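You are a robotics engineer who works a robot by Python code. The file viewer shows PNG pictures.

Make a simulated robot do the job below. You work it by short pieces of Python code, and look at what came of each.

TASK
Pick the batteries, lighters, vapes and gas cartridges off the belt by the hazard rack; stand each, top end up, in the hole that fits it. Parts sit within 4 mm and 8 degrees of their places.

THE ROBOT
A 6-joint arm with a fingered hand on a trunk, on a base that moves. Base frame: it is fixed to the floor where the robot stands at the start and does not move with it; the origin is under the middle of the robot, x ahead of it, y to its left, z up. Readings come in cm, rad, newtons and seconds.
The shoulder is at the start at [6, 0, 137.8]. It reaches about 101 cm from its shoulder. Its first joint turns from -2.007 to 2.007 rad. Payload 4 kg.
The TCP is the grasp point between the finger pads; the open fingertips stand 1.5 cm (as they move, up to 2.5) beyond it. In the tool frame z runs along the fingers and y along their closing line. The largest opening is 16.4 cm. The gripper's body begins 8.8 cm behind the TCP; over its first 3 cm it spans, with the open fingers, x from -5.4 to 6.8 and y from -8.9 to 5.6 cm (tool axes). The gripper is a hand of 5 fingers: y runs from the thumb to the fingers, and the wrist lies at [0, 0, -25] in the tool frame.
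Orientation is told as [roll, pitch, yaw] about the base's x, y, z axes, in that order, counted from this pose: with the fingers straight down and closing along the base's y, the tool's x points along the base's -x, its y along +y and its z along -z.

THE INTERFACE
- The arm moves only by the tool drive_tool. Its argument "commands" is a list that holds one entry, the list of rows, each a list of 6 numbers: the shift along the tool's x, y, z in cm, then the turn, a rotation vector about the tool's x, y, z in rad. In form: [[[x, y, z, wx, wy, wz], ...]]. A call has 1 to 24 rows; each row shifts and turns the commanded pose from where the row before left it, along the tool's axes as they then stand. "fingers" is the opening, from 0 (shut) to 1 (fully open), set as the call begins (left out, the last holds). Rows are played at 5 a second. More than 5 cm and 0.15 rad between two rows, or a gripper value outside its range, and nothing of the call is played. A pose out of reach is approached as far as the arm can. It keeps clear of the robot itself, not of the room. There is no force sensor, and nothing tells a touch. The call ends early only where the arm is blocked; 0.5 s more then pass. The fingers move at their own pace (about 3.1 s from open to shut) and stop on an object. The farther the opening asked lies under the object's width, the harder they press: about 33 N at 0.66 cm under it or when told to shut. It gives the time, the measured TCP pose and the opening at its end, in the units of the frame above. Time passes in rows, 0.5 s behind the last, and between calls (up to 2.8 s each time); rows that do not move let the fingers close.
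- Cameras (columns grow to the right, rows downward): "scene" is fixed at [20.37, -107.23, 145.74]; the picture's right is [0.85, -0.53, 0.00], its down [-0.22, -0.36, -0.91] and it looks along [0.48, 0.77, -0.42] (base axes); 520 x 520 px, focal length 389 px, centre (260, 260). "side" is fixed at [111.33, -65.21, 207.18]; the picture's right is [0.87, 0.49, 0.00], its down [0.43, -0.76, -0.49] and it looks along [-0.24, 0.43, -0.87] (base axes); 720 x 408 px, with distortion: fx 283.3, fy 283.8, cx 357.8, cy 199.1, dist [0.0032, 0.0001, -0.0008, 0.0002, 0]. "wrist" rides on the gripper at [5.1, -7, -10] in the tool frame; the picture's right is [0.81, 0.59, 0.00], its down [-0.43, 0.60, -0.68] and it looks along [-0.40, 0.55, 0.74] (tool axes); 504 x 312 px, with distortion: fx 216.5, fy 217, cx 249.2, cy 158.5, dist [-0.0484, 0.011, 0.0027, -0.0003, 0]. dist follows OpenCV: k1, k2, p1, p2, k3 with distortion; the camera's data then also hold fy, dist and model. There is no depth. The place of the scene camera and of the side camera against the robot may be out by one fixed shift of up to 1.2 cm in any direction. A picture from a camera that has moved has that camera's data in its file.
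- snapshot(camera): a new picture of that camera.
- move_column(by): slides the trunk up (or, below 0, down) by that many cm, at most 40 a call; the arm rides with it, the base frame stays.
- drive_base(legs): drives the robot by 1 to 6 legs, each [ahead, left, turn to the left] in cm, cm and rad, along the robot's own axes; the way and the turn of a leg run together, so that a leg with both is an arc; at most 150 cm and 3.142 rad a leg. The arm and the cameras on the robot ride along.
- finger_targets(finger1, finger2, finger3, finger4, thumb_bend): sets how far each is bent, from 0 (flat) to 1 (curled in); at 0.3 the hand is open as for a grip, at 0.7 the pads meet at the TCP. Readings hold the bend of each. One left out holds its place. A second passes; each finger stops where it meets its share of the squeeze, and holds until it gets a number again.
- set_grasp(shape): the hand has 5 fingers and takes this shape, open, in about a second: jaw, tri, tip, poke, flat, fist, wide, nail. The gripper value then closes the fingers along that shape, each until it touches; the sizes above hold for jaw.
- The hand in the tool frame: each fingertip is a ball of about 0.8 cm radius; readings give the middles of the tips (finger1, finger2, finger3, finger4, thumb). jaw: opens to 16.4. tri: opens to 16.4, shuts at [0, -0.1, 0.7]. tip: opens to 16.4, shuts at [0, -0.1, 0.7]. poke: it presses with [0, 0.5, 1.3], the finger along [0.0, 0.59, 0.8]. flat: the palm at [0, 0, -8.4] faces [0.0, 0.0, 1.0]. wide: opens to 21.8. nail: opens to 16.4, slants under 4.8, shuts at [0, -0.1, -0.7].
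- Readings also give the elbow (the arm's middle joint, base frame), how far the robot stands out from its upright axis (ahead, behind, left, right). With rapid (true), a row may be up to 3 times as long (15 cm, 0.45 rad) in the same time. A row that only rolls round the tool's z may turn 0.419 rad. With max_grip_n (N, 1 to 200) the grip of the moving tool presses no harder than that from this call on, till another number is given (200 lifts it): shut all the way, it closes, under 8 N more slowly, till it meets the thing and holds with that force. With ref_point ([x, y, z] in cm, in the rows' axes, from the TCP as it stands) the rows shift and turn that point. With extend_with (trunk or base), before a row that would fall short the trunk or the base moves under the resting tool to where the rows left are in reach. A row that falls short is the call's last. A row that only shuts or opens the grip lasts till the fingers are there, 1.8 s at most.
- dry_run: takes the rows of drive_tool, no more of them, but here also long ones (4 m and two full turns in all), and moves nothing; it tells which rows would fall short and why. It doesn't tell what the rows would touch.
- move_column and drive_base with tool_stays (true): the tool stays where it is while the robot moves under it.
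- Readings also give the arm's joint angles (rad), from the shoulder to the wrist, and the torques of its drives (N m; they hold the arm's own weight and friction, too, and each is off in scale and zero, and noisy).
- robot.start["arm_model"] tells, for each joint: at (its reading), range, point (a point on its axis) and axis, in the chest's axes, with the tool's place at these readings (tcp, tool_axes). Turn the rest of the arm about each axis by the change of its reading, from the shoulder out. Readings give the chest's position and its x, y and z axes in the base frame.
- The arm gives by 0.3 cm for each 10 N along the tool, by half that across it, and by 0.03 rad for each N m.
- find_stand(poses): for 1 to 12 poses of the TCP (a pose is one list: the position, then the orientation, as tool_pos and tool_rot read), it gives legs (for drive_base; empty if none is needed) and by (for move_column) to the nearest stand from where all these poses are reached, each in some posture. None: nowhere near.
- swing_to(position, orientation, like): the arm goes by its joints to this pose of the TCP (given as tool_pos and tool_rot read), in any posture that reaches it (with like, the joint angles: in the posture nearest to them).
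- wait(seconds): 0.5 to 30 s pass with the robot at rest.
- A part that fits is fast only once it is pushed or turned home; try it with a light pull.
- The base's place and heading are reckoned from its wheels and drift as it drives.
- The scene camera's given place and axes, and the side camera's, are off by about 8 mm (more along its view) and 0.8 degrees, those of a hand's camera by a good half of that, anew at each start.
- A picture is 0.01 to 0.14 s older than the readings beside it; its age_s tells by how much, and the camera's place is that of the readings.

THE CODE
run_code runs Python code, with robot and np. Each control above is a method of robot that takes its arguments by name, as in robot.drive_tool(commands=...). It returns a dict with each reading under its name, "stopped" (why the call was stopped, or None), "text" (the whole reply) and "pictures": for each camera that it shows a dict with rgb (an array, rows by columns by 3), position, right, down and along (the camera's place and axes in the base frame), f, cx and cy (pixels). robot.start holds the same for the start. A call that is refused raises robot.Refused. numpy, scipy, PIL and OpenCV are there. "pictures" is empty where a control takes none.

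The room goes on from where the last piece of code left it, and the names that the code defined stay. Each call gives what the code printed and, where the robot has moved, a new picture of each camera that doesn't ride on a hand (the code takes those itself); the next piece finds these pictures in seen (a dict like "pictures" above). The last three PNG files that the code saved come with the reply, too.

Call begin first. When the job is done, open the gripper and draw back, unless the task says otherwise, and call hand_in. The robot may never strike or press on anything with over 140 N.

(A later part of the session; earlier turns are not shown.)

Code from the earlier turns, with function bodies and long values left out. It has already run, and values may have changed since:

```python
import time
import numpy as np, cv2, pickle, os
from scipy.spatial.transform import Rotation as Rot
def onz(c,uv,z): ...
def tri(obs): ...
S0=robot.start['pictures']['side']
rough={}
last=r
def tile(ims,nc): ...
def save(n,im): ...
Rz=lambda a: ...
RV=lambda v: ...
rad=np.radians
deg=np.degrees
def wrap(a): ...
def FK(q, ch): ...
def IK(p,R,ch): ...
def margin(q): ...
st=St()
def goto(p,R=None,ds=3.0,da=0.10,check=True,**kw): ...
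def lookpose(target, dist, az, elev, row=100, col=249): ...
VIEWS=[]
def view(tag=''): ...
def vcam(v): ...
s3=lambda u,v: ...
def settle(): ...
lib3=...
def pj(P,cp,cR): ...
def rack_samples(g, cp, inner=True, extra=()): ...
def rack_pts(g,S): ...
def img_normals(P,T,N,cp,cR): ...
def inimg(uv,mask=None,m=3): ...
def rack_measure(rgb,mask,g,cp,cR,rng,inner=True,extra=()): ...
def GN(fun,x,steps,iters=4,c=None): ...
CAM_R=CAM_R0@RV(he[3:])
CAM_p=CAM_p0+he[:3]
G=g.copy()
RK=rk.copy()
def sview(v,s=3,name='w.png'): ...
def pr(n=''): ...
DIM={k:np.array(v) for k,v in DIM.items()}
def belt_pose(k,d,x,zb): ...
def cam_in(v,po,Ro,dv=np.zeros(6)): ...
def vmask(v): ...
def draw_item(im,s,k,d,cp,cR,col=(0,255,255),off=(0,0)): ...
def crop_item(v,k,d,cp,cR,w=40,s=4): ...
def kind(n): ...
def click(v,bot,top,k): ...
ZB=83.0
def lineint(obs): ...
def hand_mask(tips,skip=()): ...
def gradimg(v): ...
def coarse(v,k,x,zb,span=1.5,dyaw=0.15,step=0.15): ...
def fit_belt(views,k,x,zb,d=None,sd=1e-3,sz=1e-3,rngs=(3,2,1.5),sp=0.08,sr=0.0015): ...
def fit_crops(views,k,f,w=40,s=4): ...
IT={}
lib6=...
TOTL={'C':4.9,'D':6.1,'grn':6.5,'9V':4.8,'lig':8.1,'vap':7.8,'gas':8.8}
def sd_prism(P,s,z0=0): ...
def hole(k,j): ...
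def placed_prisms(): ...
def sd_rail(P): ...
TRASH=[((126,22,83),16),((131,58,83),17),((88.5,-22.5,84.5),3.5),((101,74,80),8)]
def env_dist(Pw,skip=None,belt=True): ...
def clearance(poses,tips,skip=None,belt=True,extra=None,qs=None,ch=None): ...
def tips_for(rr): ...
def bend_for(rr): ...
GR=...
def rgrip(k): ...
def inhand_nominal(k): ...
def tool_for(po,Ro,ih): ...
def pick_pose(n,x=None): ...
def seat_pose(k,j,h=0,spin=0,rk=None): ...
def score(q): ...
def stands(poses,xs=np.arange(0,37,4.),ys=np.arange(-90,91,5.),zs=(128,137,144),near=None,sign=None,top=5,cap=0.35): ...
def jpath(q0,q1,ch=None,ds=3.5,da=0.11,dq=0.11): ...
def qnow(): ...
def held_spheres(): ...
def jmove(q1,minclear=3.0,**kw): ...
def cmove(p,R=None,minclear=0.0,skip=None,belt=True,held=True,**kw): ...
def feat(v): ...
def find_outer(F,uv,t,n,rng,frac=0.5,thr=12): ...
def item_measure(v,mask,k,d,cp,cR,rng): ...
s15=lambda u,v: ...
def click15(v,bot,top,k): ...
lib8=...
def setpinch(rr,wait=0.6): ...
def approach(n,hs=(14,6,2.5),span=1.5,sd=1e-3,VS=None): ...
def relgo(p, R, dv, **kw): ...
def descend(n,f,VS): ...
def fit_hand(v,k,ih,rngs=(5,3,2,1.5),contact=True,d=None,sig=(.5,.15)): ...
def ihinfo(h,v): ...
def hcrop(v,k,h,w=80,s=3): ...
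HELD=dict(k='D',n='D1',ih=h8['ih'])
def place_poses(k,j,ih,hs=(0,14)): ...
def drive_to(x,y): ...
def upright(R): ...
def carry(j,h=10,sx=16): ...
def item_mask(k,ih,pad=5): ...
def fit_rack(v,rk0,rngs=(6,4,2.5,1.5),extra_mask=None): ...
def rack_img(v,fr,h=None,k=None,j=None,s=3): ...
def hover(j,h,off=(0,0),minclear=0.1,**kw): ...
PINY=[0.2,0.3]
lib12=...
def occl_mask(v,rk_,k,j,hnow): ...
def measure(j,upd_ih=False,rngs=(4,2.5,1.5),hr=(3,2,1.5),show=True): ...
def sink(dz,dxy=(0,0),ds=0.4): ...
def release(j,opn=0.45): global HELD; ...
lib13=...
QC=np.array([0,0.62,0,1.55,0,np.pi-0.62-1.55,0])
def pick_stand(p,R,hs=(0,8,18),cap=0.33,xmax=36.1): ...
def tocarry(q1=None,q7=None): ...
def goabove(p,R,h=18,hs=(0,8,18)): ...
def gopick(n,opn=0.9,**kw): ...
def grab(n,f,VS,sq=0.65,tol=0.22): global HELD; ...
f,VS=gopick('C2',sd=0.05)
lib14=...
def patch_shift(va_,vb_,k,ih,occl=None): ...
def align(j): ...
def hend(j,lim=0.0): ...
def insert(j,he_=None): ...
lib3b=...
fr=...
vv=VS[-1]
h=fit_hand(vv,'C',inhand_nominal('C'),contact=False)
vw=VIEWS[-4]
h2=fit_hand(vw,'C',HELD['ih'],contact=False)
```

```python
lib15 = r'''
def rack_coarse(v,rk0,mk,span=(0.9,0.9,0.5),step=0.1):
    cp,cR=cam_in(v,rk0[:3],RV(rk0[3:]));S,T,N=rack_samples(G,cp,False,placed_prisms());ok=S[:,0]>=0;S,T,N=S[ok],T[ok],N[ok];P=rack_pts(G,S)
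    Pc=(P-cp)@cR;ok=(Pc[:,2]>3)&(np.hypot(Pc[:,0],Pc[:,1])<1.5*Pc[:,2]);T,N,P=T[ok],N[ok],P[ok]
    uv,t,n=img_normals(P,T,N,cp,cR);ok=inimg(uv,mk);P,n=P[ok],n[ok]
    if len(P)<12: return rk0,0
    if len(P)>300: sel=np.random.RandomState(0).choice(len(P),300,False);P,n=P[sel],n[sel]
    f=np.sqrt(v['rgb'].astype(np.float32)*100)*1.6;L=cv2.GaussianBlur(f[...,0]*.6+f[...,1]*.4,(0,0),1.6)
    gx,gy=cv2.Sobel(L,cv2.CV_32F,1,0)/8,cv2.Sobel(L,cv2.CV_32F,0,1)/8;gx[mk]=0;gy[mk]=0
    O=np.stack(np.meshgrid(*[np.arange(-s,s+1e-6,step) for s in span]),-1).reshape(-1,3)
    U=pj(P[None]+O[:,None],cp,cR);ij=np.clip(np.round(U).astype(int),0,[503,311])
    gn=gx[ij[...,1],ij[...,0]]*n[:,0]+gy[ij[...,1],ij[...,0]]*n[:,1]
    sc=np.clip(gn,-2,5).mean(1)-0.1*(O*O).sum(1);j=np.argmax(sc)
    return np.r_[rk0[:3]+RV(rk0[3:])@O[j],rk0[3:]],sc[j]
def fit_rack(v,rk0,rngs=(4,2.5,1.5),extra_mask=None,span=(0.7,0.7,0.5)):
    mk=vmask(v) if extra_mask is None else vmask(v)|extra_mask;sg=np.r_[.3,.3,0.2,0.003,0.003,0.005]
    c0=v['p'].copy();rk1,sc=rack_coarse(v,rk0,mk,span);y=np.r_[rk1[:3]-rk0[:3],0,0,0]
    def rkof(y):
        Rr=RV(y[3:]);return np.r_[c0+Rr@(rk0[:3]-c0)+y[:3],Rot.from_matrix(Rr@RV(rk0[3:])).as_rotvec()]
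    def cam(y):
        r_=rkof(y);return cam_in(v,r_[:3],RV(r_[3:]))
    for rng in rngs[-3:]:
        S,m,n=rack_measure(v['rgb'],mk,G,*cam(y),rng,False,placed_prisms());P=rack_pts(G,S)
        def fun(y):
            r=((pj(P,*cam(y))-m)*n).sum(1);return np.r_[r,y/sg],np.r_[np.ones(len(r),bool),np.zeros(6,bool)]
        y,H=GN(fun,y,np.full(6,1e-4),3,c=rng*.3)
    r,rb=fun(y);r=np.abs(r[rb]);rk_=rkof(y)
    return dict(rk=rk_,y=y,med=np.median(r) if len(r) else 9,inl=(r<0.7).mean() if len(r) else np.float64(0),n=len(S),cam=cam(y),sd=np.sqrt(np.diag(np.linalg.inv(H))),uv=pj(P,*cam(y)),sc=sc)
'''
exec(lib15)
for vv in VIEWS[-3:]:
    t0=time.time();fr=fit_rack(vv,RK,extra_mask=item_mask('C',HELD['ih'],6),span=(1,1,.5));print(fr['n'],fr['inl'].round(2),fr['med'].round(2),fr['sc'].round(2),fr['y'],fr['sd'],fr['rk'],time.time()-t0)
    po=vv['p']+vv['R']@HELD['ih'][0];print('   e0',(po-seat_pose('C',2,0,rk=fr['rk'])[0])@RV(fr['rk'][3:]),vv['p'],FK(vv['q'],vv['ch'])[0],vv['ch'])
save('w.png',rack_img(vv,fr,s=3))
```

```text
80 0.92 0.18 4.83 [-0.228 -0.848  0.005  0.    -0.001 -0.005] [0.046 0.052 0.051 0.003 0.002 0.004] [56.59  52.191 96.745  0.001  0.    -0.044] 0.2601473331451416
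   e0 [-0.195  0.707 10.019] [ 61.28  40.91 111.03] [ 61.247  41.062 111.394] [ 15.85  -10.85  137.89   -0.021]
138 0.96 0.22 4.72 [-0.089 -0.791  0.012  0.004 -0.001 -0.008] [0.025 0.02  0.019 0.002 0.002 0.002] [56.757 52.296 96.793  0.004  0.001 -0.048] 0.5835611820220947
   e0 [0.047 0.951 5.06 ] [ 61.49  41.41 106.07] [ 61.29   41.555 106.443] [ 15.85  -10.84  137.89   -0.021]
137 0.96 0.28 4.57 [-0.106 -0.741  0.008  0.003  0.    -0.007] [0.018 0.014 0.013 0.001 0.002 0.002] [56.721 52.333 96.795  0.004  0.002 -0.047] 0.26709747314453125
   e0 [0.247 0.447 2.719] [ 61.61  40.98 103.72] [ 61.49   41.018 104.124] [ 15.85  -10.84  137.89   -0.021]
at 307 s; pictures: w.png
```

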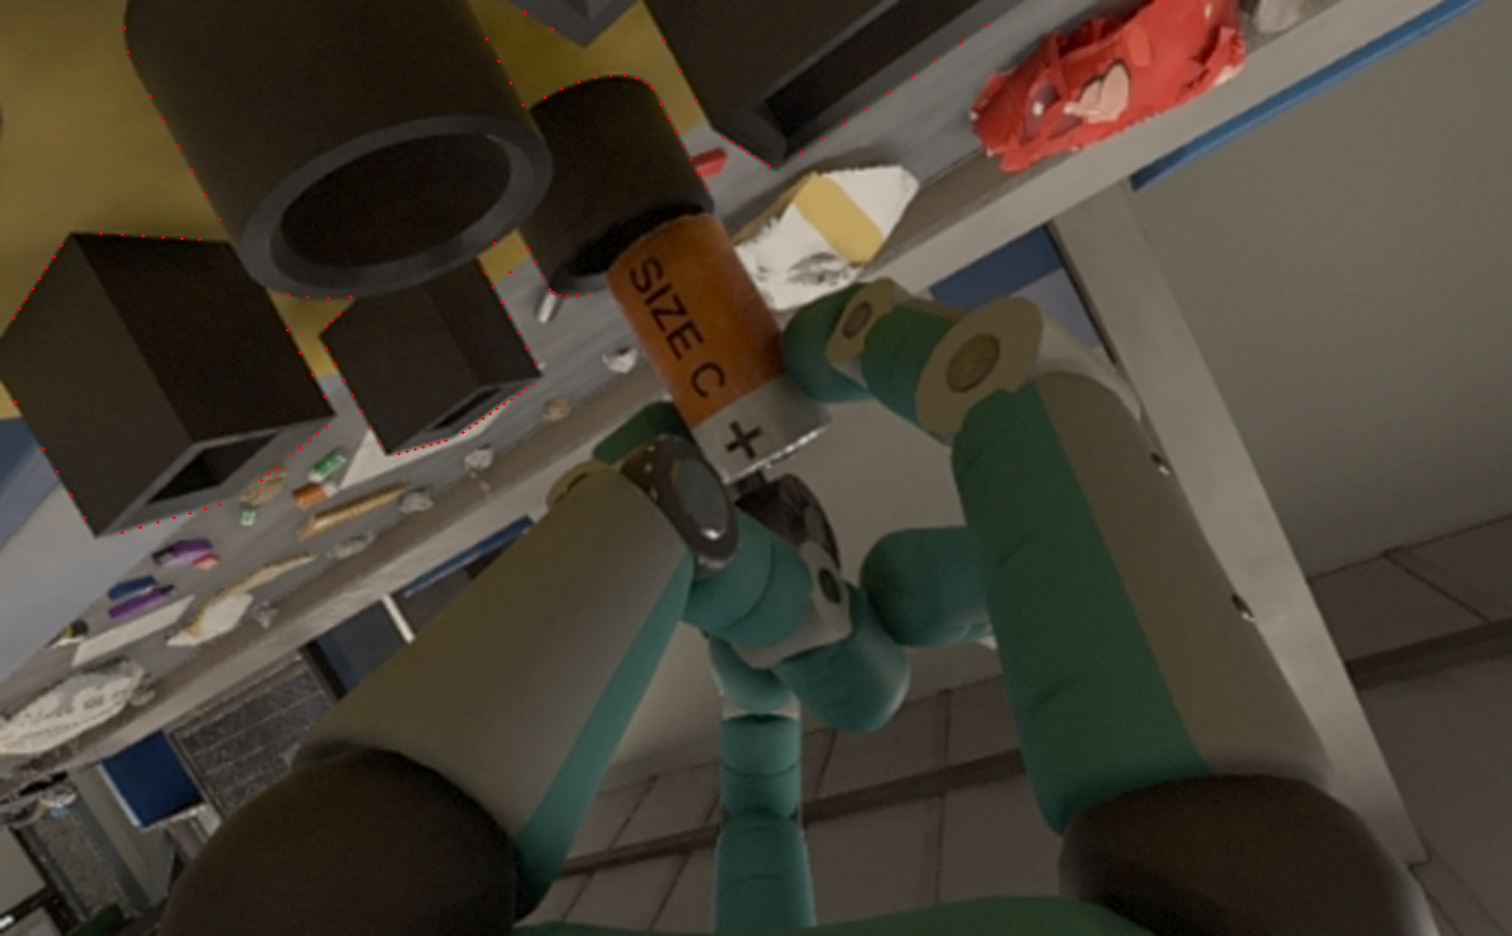

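```python
lib16 = r'''
def set_rk(new):
    global RK,TRASH
    a=new[5]-RK[5];M=Rz(a)[:2,:2];f=lambda p:M@(np.array(p[:2])-RK[:2])+new[:2]
    for n in IT: IT[n]=np.r_[f(IT[n]),IT[n][2]+a]
    TRASH=[(tuple(np.r_[f(c),c[2]]),r_) for c,r_ in TRASH]
    RK=np.r_[new[:2],RK[2:5],new[5]]
def locate_rack(span=2.5):
    settle();v=view('rack');em=item_mask(HELD['k'],HELD['ih'],6) if HELD else None
    mk=vmask(v) if em is None else vmask(v)|em
    rk1,sc=rack_coarse(v,RK,mk,(span,span,0.01),0.15);fr=fit_rack(v,rk1,extra_mask=em,span=(.3,.3,.3))
    print('  rack at',(fr['rk']-RK).round(3),'n',fr['n'],'inl',fr['inl'].round(2),'sc',fr['sc'].round(1))
    if fr['inl']<0.8 or fr['n']<100: save('w.png',rack_img(v,fr,s=2));raise RuntimeError('rack not found')
    set_rk(fr['rk']);return v,fr
def carry(j,h=10,sx=16):
    k=HELD['k'];p,R=tool_for(*seat_pose(k,j,h),HELD['ih']);sy=p[1]-53
    if st.p[2]<ZB+20: cmove(np.r_[st.p[:2],ZB+21],minclear=-2,held=False,skip=HELD['n'],ds=2.0)
    chs=np.array([sx,sy,st.ch[2],0.]);pc=np.r_[p[0]*0.3+0.7*RK[0]+2,p[1]*0.6+0.4*RK[1]+2,119];qc=IK(pc,upright(R),chs)[0]
    tocarry();jmove(qc);drive_to(sx,sy);locate_rack()
    p,R=tool_for(*seat_pose(k,j,h),HELD['ih'])
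    print(' carry',cmove(p+[0,0,4],R,minclear=2.0),st.q);cmove(p,R,minclear=1.0);settle()
def fine(j):
    k=HELD['k'];top=hole(k,j)[5]
    for it in range(4):
        hover(j,top+0.7,ds=1.0);m=measure(j,show=False)
        if not m['good']: save('w.png',rack_img(m['v'],m['fr'],m['h'],k,s=2));raise RuntimeError('rack fit poor')
        if np.abs(m['e0'][:2]).max()<0.1: break
    save('w.png',rack_img(m['v'],m['fr'],m['h'],k,s=2));HELD['m']=m;return m
'''
exec(lib16)
lib12=lib12.replace("good=fr['inl']>0.75 and fr['n']>25","good=fr['inl']>0.8 and fr['n']>35 and fr['sc']>2.8").replace("'inl',fr['inl'].round(2),","'inl',fr['inl'].round(2),'sc',round(float(fr['sc']),1),");exec(lib12)
HELD['rk']=fr['rk'];set_rk(fr['rk'])
HELD['ih']=fit_hand(VIEWS[-4],'C',HELD['ih'])['ih']
m=fine(2)
if np.abs(m['e0'][:2]).max()<0.12: ok=insert(2)
```

```text
e0 [ 0.03 -0.06  3.1 ] slip [ 0.05 -0.05 -0.09] lean [-1.3  0.9] spin 0.4 | rack n 164 inl 1.0 sc 5.0 y [0.02 0.08 0.04] | tilt 39.5 side 3.2 spin -0.2 pinch in item [-0.13 -0.02  3.64] bottom [-0.12 -3.19  3.04] med 0.28 n 55
  e0 [0.   0.01 1.85] slip [ 0.06 -0.    0.04] lean [-1.2 -0.9] spin 0.4 | rack n 159 inl 0.97 sc 4.8 y [-0.11 -0.12 -0.05] | tilt 39.3 side 1.4 spin -0.2 pinch in item [-0.07  0.01  3.52] bottom [-0.07 -3.09  2.98] med 0.23 n 26
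  h 1.78 patch (0.96, 0, 0) tq -23.13 1.15
  e0 [-0.    0.03  0.8 ] slip [0.05 0.03 0.04] lean [-1.  -1.4] spin 0.5 | rack n 131 inl 0.94 sc 4.4 y [-0.04 -0.06  0.01] | tilt 39.0 side 1.0 spin -0.2 pinch in item [-0.08  0.01  3.52] bottom [-0.04 -3.1   2.97] med 0.19 n 16
  h 0.75 patch (0.92, 0, 0) tq -23.74 1.18
at 312 s; pictures: scene, side, w.png, i.png
```

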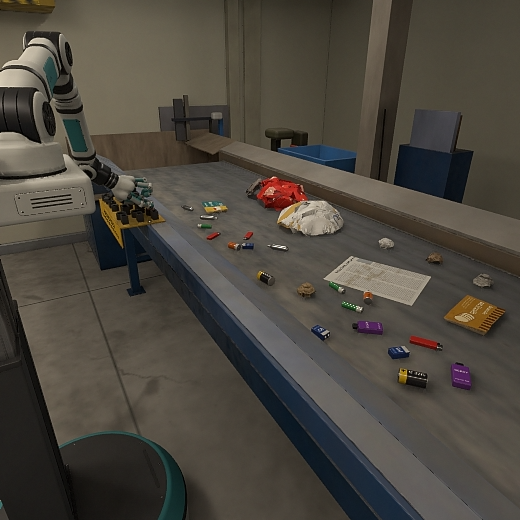

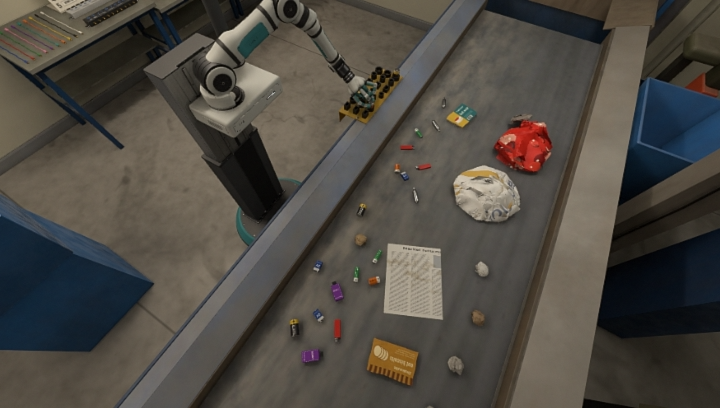

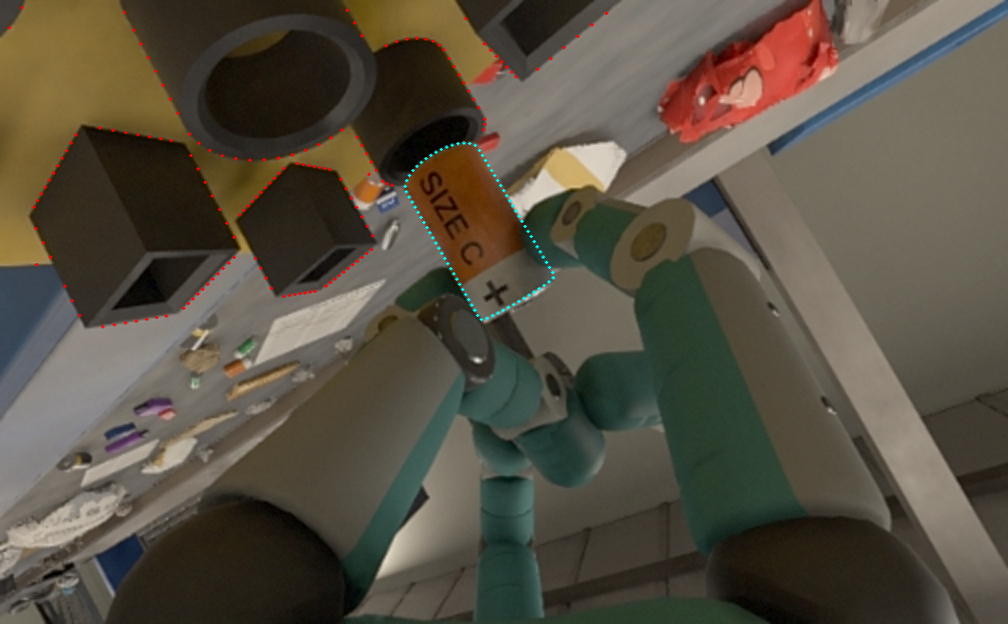

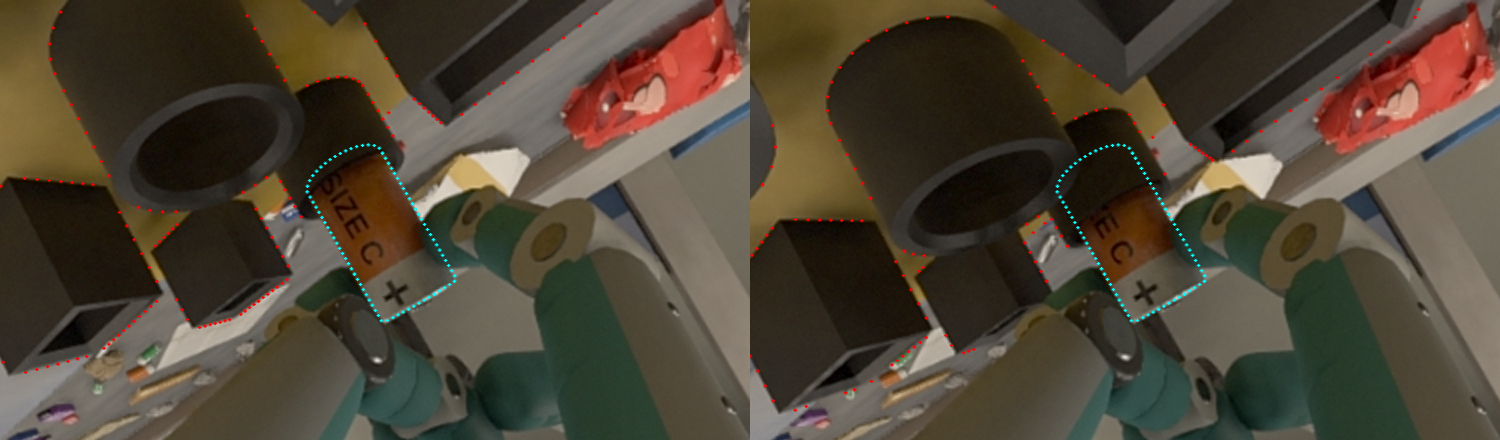

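```python
release(2)
print('bin floor corners',onz(S0,[(153,283),(90,350)],0))
print({k:v.round(0) for k,v in rough.items() if k in ('grn2','grn3','C3','9V2','vap1','9V3','lig3','D3','vap2','gas1')})
```

```text
open 313.5 fingers [0.61, 0.75, 0.76, 0.61, 1.0] [[2.5, -0.85, 0.66], [1.58, 2.19, -3.14], [-1.54, 2.08, -3.24], [-2.5, -0.79, 0.7], [0.02, 2.78, -3.98]]
bin floor corners [[ -40.504  -95.75     0.   ]
 [ -41.741 -145.148    0.   ]]
{'gas1': array([90., 78., 86.]), 'grn2': array([ 99., -26.,  85.]), 'grn3': array([ 95., -38.,  85.]), 'C3': array([103., -37.,  85.]), '9V2': array([ 79., -43.,  85.]), 'vap1': array([ 91., -48.,  85.]), '9V3': array([ 90., -60.,  85.]), 'lig3': array([ 99., -60.,  85.]), 'D3': array([ 84., -68.,  86.]), 'vap2': array([ 95., -73.,  85.])}
at 317 s; pictures: scene, side, r.png
```

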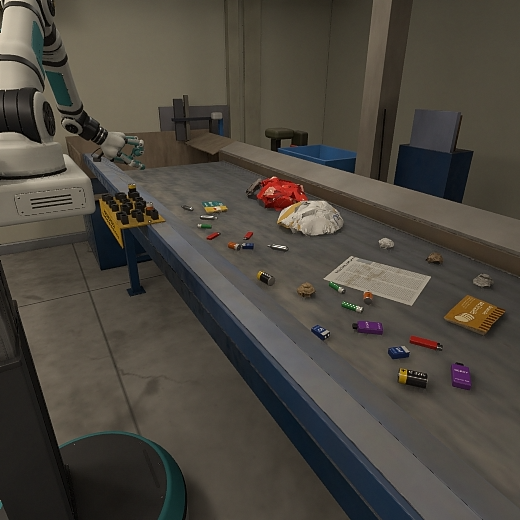

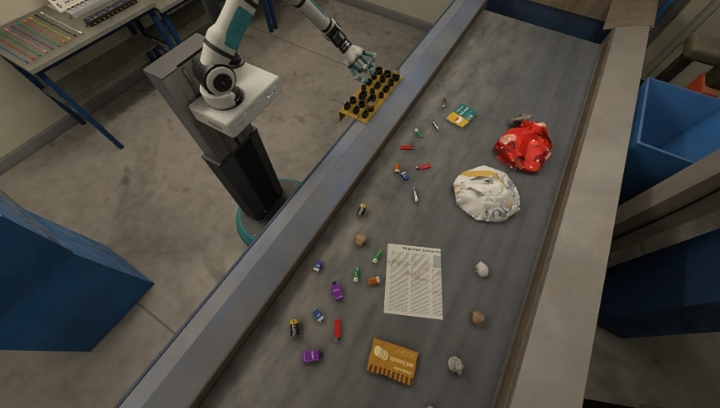

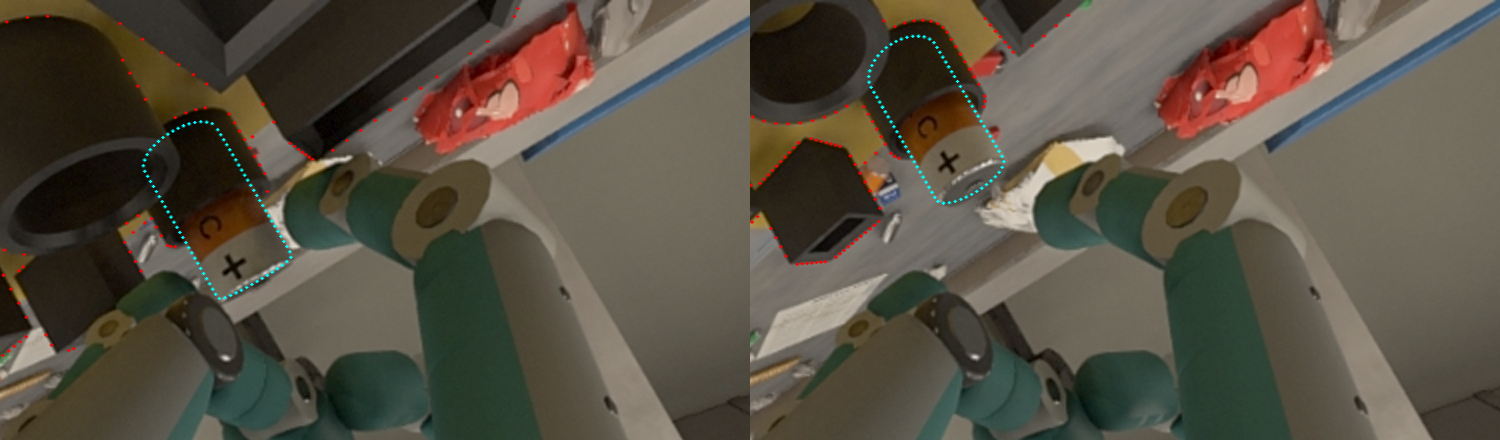

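```python
tocarry(0.0,-0.6);drive_to(28,-42)
SV=[]
for i,tgt in enumerate([(97,-33,84),(86,-47,84),(93,-66,84)]):
    p,R=lookpose(tgt,36,rad(15),rad(78),row=70)
    q=IK(p,R,st.ch)[0];print(p,q,margin(q));jmove(q);settle();v=view('belt');SV.append(v);sview(v,3,f'w{i}.png')
```

```text
[ 96.119 -32.998 108.239] [-0.149  0.989  0.     1.224 -0.026  1.085 -0.742] 0.32861949830626047
[ 85.119 -46.998 108.239] [ 0.083  0.726  0.     1.728 -0.078  0.836 -0.931] 0.577372661774516
[ 92.119 -65.998 108.239] [ 0.36   0.988  0.     1.227 -0.11   1.055 -1.203] 0.3584207094032068
at 335 s; pictures: scene, side, w0.png, w1.png, w2.png
```

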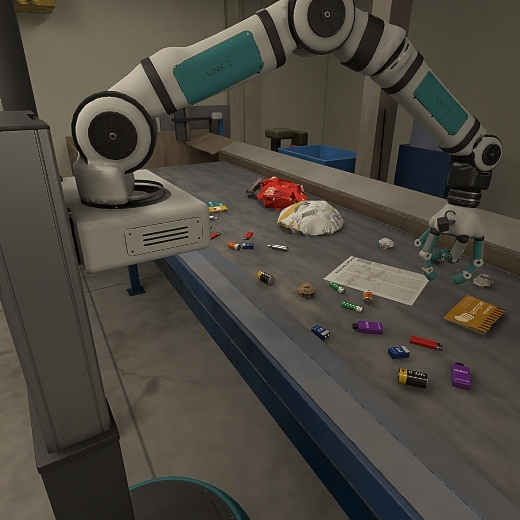

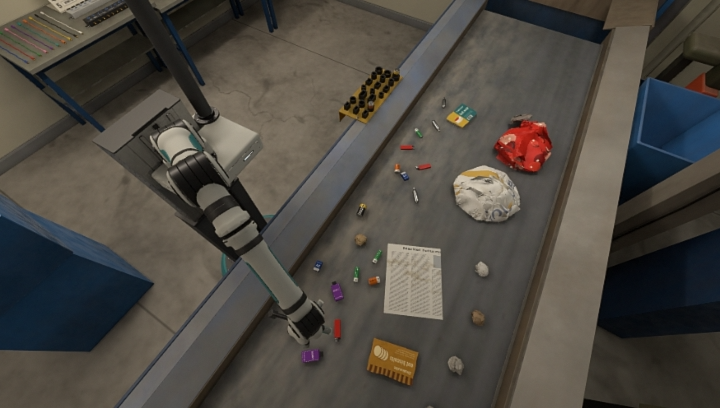

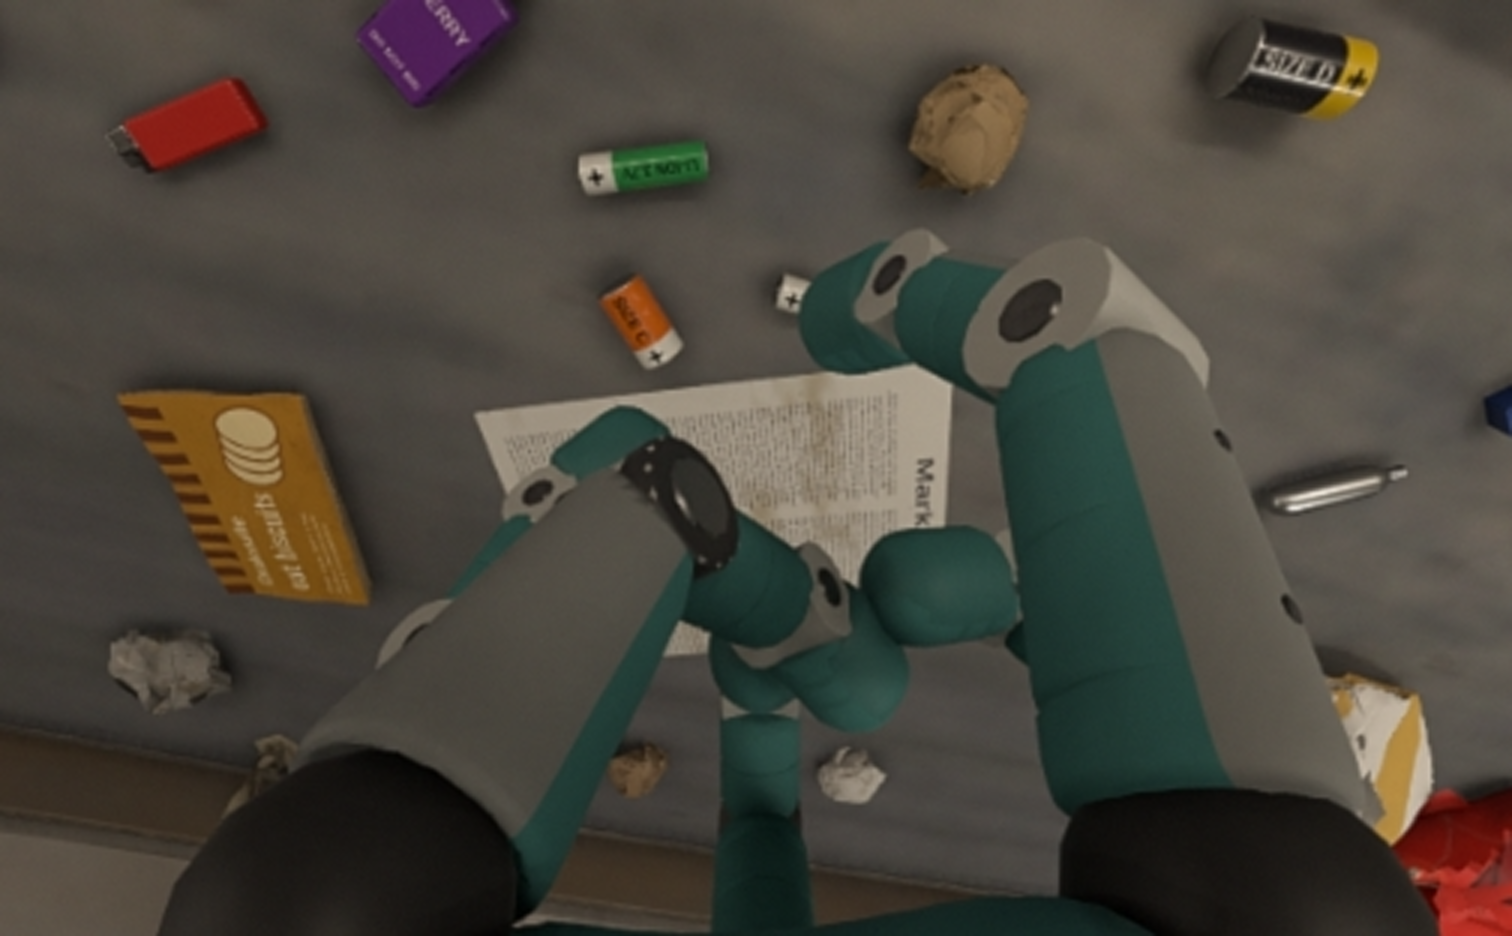

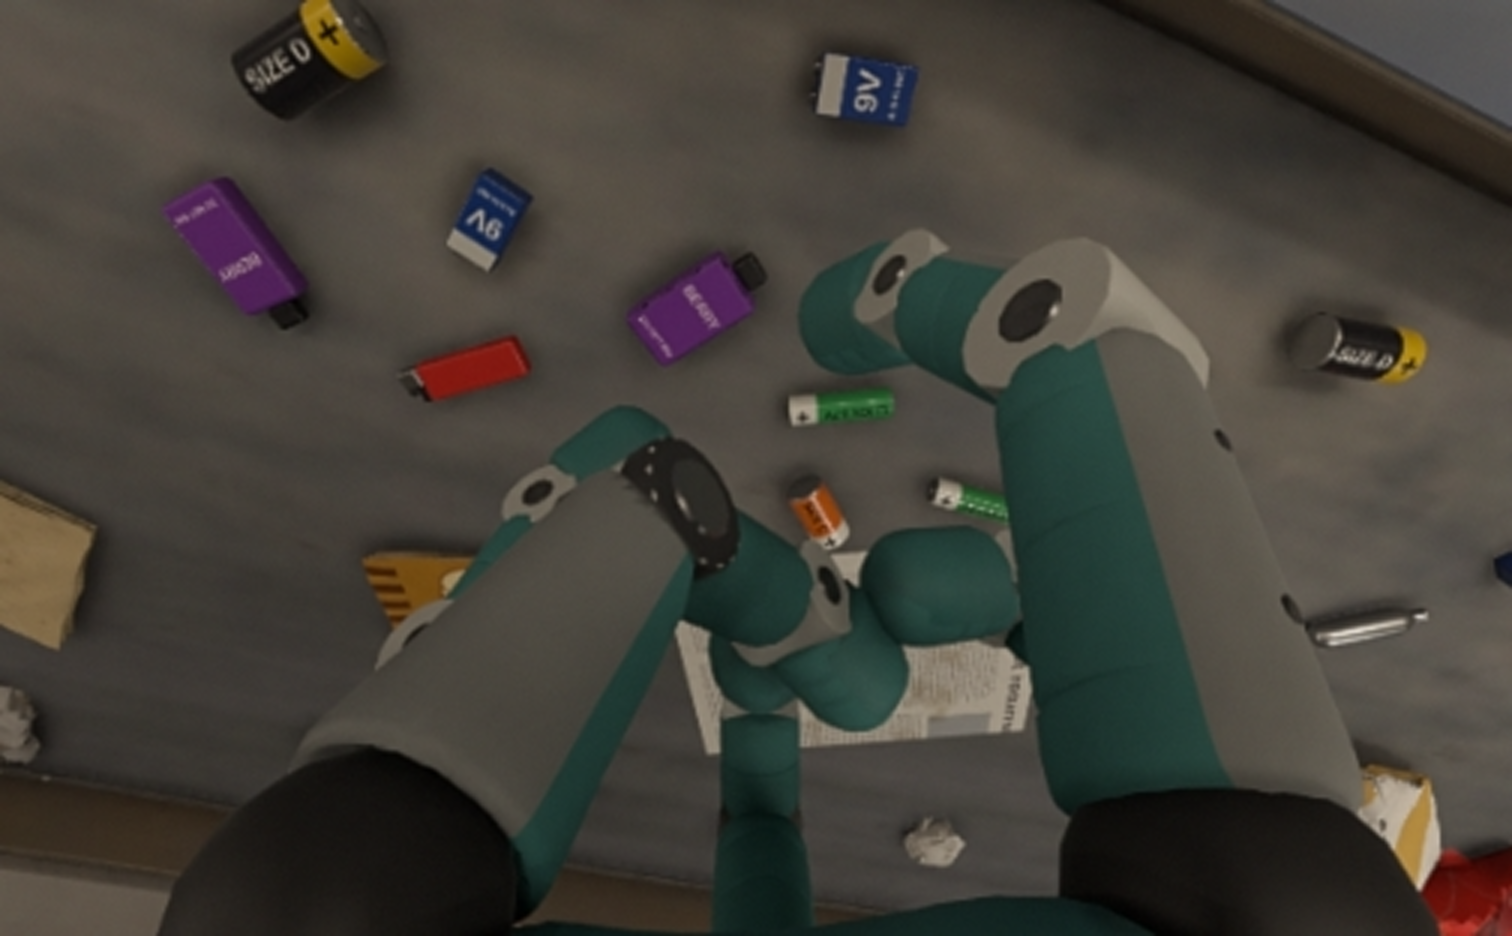

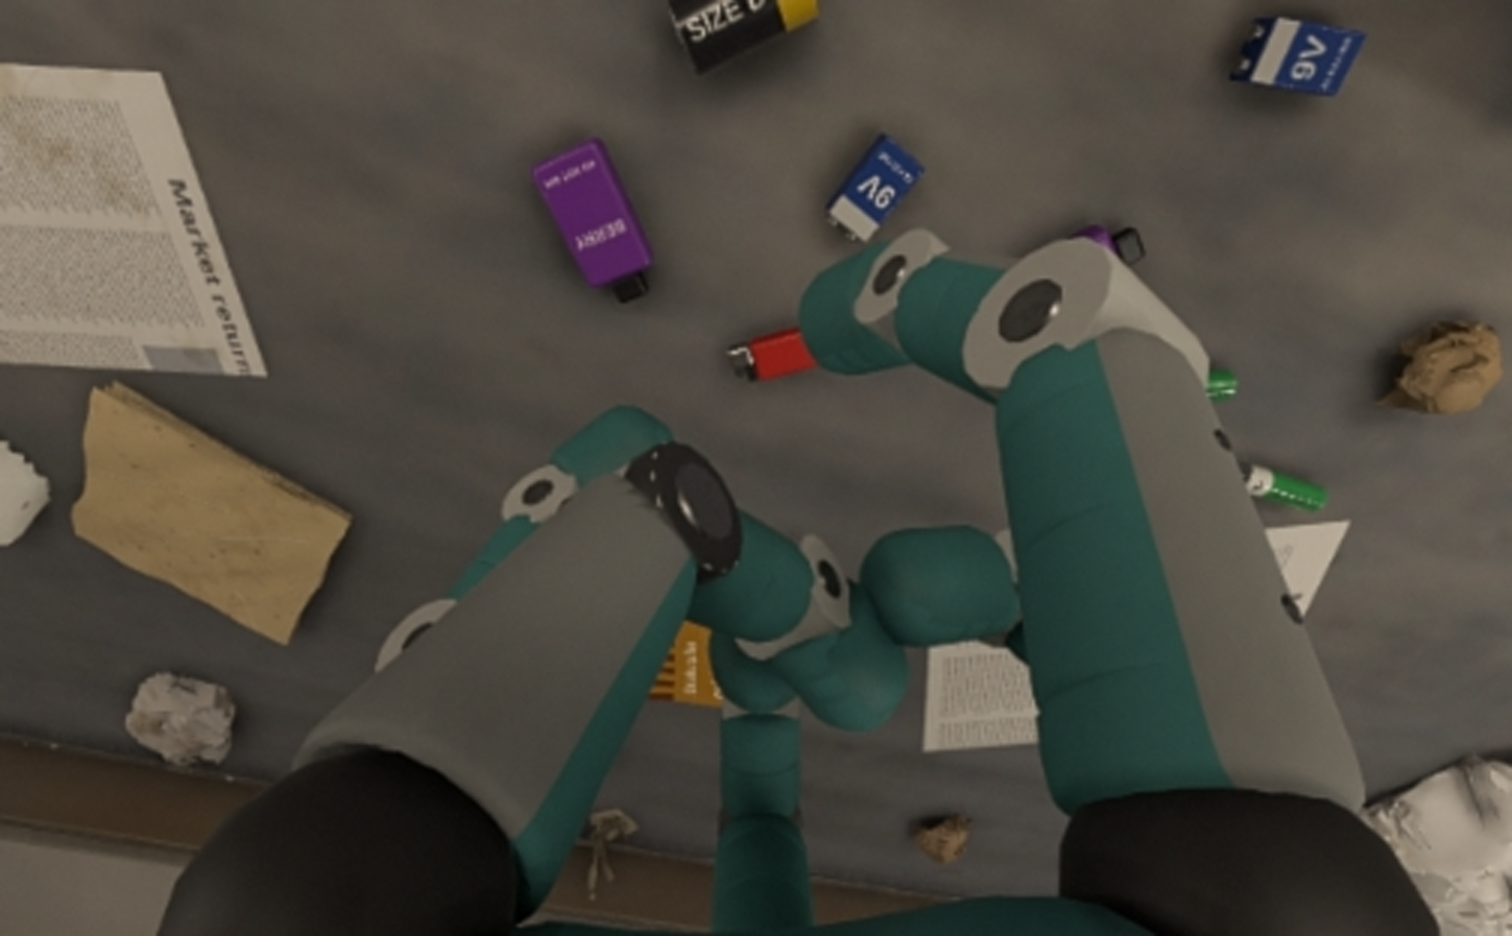

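```python
def survey(lst):
    ims=[]
    for n,v,b,t,vs in lst:
        k=kind(n);x=click(v,b,t,k);sc,x=coarse(v,k,x,ZB,0.8)
        f=fit_belt(vs,k,x,ZB,sd=0.15 if k=='vap' else 0.04,sz=0.1);IT[n]=f['x']
        print(n,round(sc,1),f['x'][:2],deg(f['x'][2]).round(),'zb',f['zb'].round(2),f['d'],f['med'].round(2),f['n'])
        ims+=fit_crops(vs,k,f,40,3)
    save('w.png',tile(ims,6))
A_,B_,C_=SV
vg=VIEWS[15]
survey([('grn3',A_,(708,162),(580,175),[A_,B_]),('C3',A_,(618,286),(664,358),[A_,B_]),('lig3',A_,(250,103),(137,145),[A_,B_]),('grn2',C_,(1326,497),(1249,478),[C_]),
 ('9V2',B_,(912,97),(821,84),[B_,C_]),('9V3',B_,(508,185),(468,255),[B_,C_]),('vap1',B_,(648,340),(738,277),[B_]),('vap2',C_,(568,155),(622,272),[B_,C_]),('D3',B_,(256,88),(350,25),[B_])])
IT['gas1']=np.array([92.2,79.5,rad(100)])
print('paper ball',tri([(vcam(A_),s3(968,128)),(vcam(C_),s3(1448,368))]))
def report():
    for n in IT:
        k=kind(n);p,R=pick_pose(n);s=pick_stand(p,R);cl=clearance([(p,R)],tips_for(rgrip(k)+.8),skip=n)
        print(n,IT[n][:2].round(1),deg(IT[n][2]).round(),{a:b for a,b in cl.items() if b<1.5},None if s is None else (s[2][:2],round(s[1],2)))
report()
```

```text
grn3 11.8 [ 95.887 -38.507] -69.0 zb 82.96 [0.901 0.91  6.298] 0.13 [37, 26]
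C3 14.0 [103.806 -37.242] 43.0 zb 82.97 [1.279 1.295 4.628] 0.17 [29, 17]
lig3 14.0 [ 99.381 -60.846] -59.0 zb 82.98 [1.156 0.547 6.7  ] 0.08 [35, 28]
grn2 6.7 [100.193 -27.246] -93.0 zb 83.0 [0.91 0.91 6.35] 0.06 [7]
9V2 12.6 [ 79.265 -43.175] -82.0 zb 83.04 [1.269 0.819 4.383] 0.17 [30, 36]
9V3 13.3 [ 90.144 -60.159] -22.0 zb 83.02 [1.239 0.809 4.405] 0.18 [26, 23]
vap1 9.6 [ 92.256 -48.826] 138.0 zb 83.0 [1.825 0.831 6.357] 0.09 [34]
vap2 11.0 [ 95.006 -73.604] 36.0 zb 83.02 [1.831 0.765 6.39 ] 0.09 [43, 40]
D3 11.3 [ 84.476 -68.38 ] 128.0 zb 83.0 [1.603 1.625 5.783] 0.11 [39]
paper ball (array([ 89.929, -23.725,  84.596]), [np.float64(0.6863874915717282), np.float64(0.5968199606364543)])
C1 [88.5 20.8] -68.0 {'belt': 0.51, 'item': -0.88} (array([ 36., -28.]), np.float64(0.39))
lig1 [86.7 37. ] 29.0 {'belt': 0.18} (array([36., 16.]), np.float64(0.35))
grn1 [88.6 49.4] 139.0 {'rail': -0.01, 'belt': 0.25} (array([34.,  8.]), np.float64(0.38))
gas2 [94.8 58.9] -43.0 {'belt': 0.44} (array([36., 40.]), np.float64(0.36))
lig2 [100.3  29.5] -137.0 {'belt': 0.18, 'item': 0.34} (array([22., 32.]), np.float64(0.37))
9V1 [93.7 18.8] 145.0 {'belt': 0.27, 'item': -0.58} (array([ 34., -20.]), np.float64(0.38))
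gas3 [102.4  10.6] 124.0 {'belt': 0.44, 'item': 0.58} (array([ 36., -12.]), np.float64(0.4))
D2 [ 83.5 -10.1] 97.0 {'belt': 0.79} (array([ 32., -40.]), np.float64(0.36))
grn3 [ 95.9 -38.5] -69.0 {'belt': 0.25, 'item': -0.42} (array([ 32., -44.]), np.float64(0.37))
C3 [103.8 -37.2] 43.0 {'belt': 0.51} None
lig3 [ 99.4 -60.8] -59.0 {'belt': 0.18, 'item': 0.14} (array([ 36., -72.]), np.float64(0.32))
grn2 [100.2 -27.2] -93.0 {'belt': 0.25, 'item': -1.09} (array([ 30., -40.]), np.float64(0.35))
9V2 [ 79.3 -43.2] -82.0 {'rail': 0.97, 'belt': 0.27} (array([ 28., -40.]), np.float64(0.5))
9V3 [ 90.1 -60.2] -22.0 {'belt': 0.27, 'item': -0.75} (array([ 36., -56.]), np.float64(0.36))
vap1 [ 92.3 -48.8] 138.0 {'belt': 0.26, 'item': 0.31} (array([ 14., -52.]), np.float64(0.36))
vap2 [ 95.  -73.6] 36.0 {'belt': 0.26, 'item': -0.21} (array([ 36., -64.]), np.float64(0.27))
D3 [ 84.5 -68.4] 128.0 {'belt': 0.79} (array([ 28., -64.]), np.float64(0.34))
gas1 [92.2 79.5] 100.0 {'belt': 0.44} (array([36., 52.]), np.float64(0.39))
at 335 s; pictures: w.png
```

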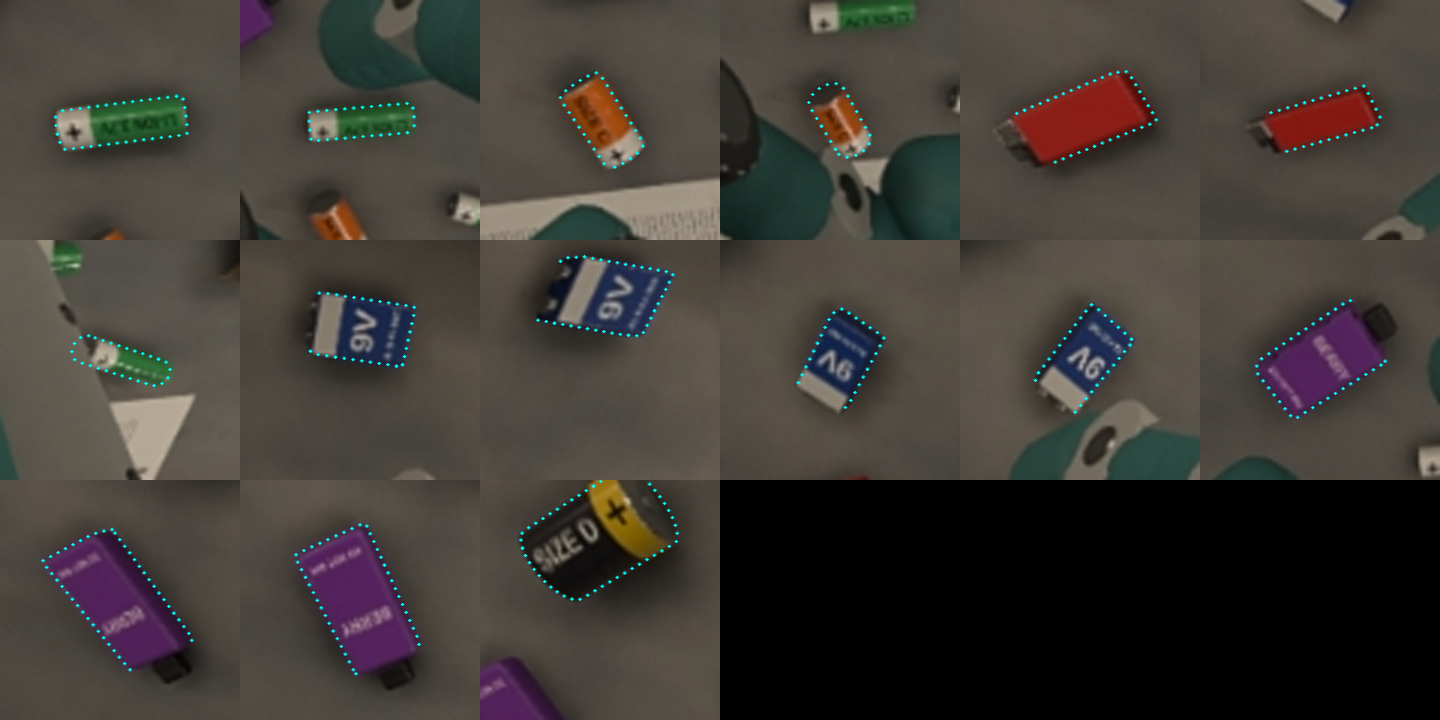

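```python
DIM['grn']=np.array([.905,.905,6.3]);DIM['vap']=np.array([1.84,.82,6.37]);DIM['9V']=np.array([1.255,.81,4.39]);TOTL['vap']=7.7
IT['grn2']=np.array([100.2,-26.6,rad(-93)])
TRASH[2]=((89.9,-23.7,84.8),3.3)
print('biscuit',onz(vcam(A_),[s3(*u) for u in [(119,395),(303,395),(370,603),(228,592)]],84.3))
lib6b=lib6[lib6.index('def env_dist'):lib6.index('def clearance')].replace("        its.append(np.linalg.norm(Pw-c-t[:,None]*u,axis=1)-DIM[k][0])","""        if k in ROUND: its.append(np.linalg.norm(Pw-c-t[:,None]*u,axis=1)-DIM[k][0])
        else:
            po,Ro=belt_pose(k,DIM[k],x,ZB);its.append(sd_prism((Pw-po)@Ro,('r',0,0,DIM[k][0],DIM[k][1],TOTL[k])))""")
exec(lib6b)
GR['9V']=(30,3.45,0.3)
f,VS=gopick('9V2',sd=0.04)
```

```text
biscuit [[116.244 -67.81   84.3  ]
 [113.418 -56.443  84.3  ]
 [130.802 -53.525  84.3  ]
 [132.486 -64.164  84.3  ]]
9V2 {'rail': 0.94, 'plate': 74.13, 'belt': 0.4, 'sleeve': 77.14, 'placed': 83.28, 'trash': 16.66, 'item': 3.88}
 stand [ 28.   -40.   137.76   0.  ] 0.56 [0.356 1.301 0.    1.541 0.734 0.713 0.406]
Traceback (most recent call last):
  File "code46", line 11, in <module>
    f,VS=gopick('9V2',sd=0.04)
         ~~~~~~^^^^^^^^^^^^^^^
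RuntimeError: coarse weak 9.0
at 345 s; pictures: scene, side, w.png
```

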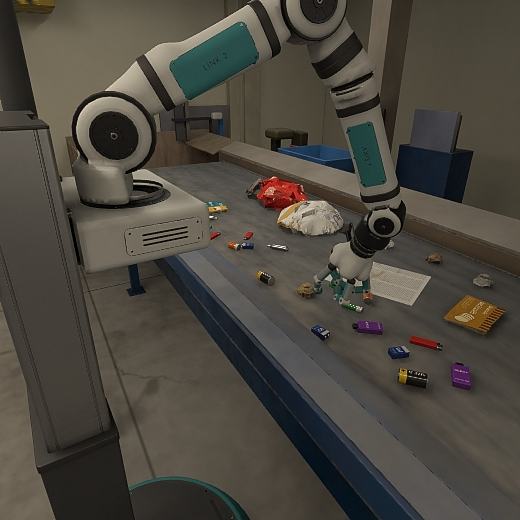

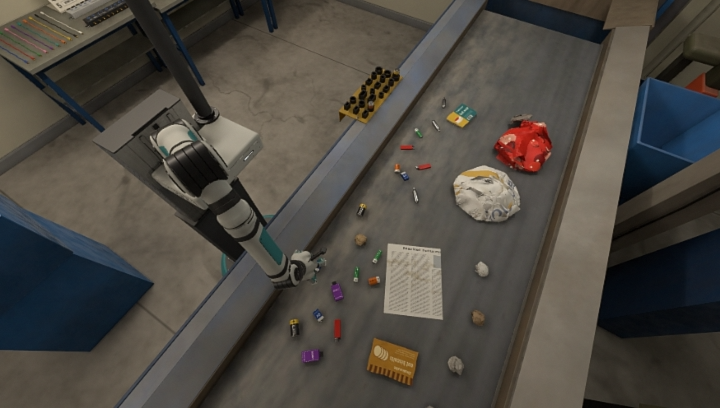

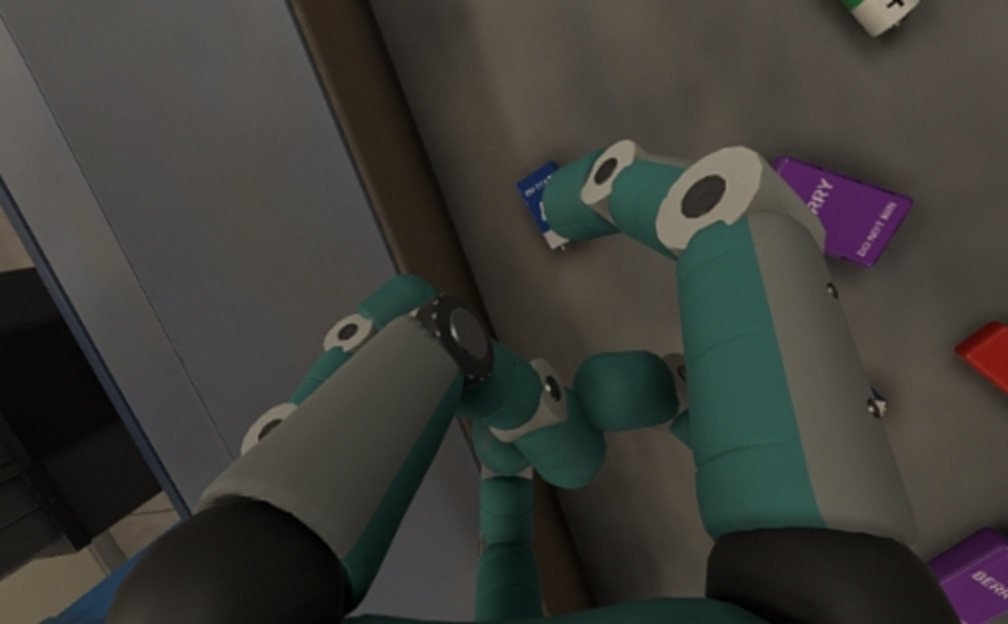

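```python
lib8=lib8.replace("cmove(p+[0,0,h],R,min(h-1.5,0.5),skip=n)","cmove(p+[0,0,h]+max(0,h-2.5)*(0.22*R[:,0]+0.14*np.array([np.cos(IT[n][2]),np.sin(IT[n][2]),0])),R,min(h-1.5,0.5),skip=n)");exec(lib8)
f,VS=approach('9V2',sd=0.04)
```

```text
h 14 x [ 79.213 -43.195] -82.4 zb 83.01 d [1.264 0.813 4.39 ] med 0.12 [27] dv [-0.     0.    -0.002]
 h 6 x [ 79.207 -43.225] -82.4 zb 83.02 d [1.264 0.817 4.4  ] med 0.13 [27, 38] dv [ 0.01   0.015 -0.005]
 h 2.5 x [ 79.229 -43.247] -81.9 zb 83.03 d [1.272 0.824 4.389] med 0.14 [28, 38, 50] dv [-0.024  0.032  0.002]
at 349 s; pictures: scene, side, c.png, w.png
```

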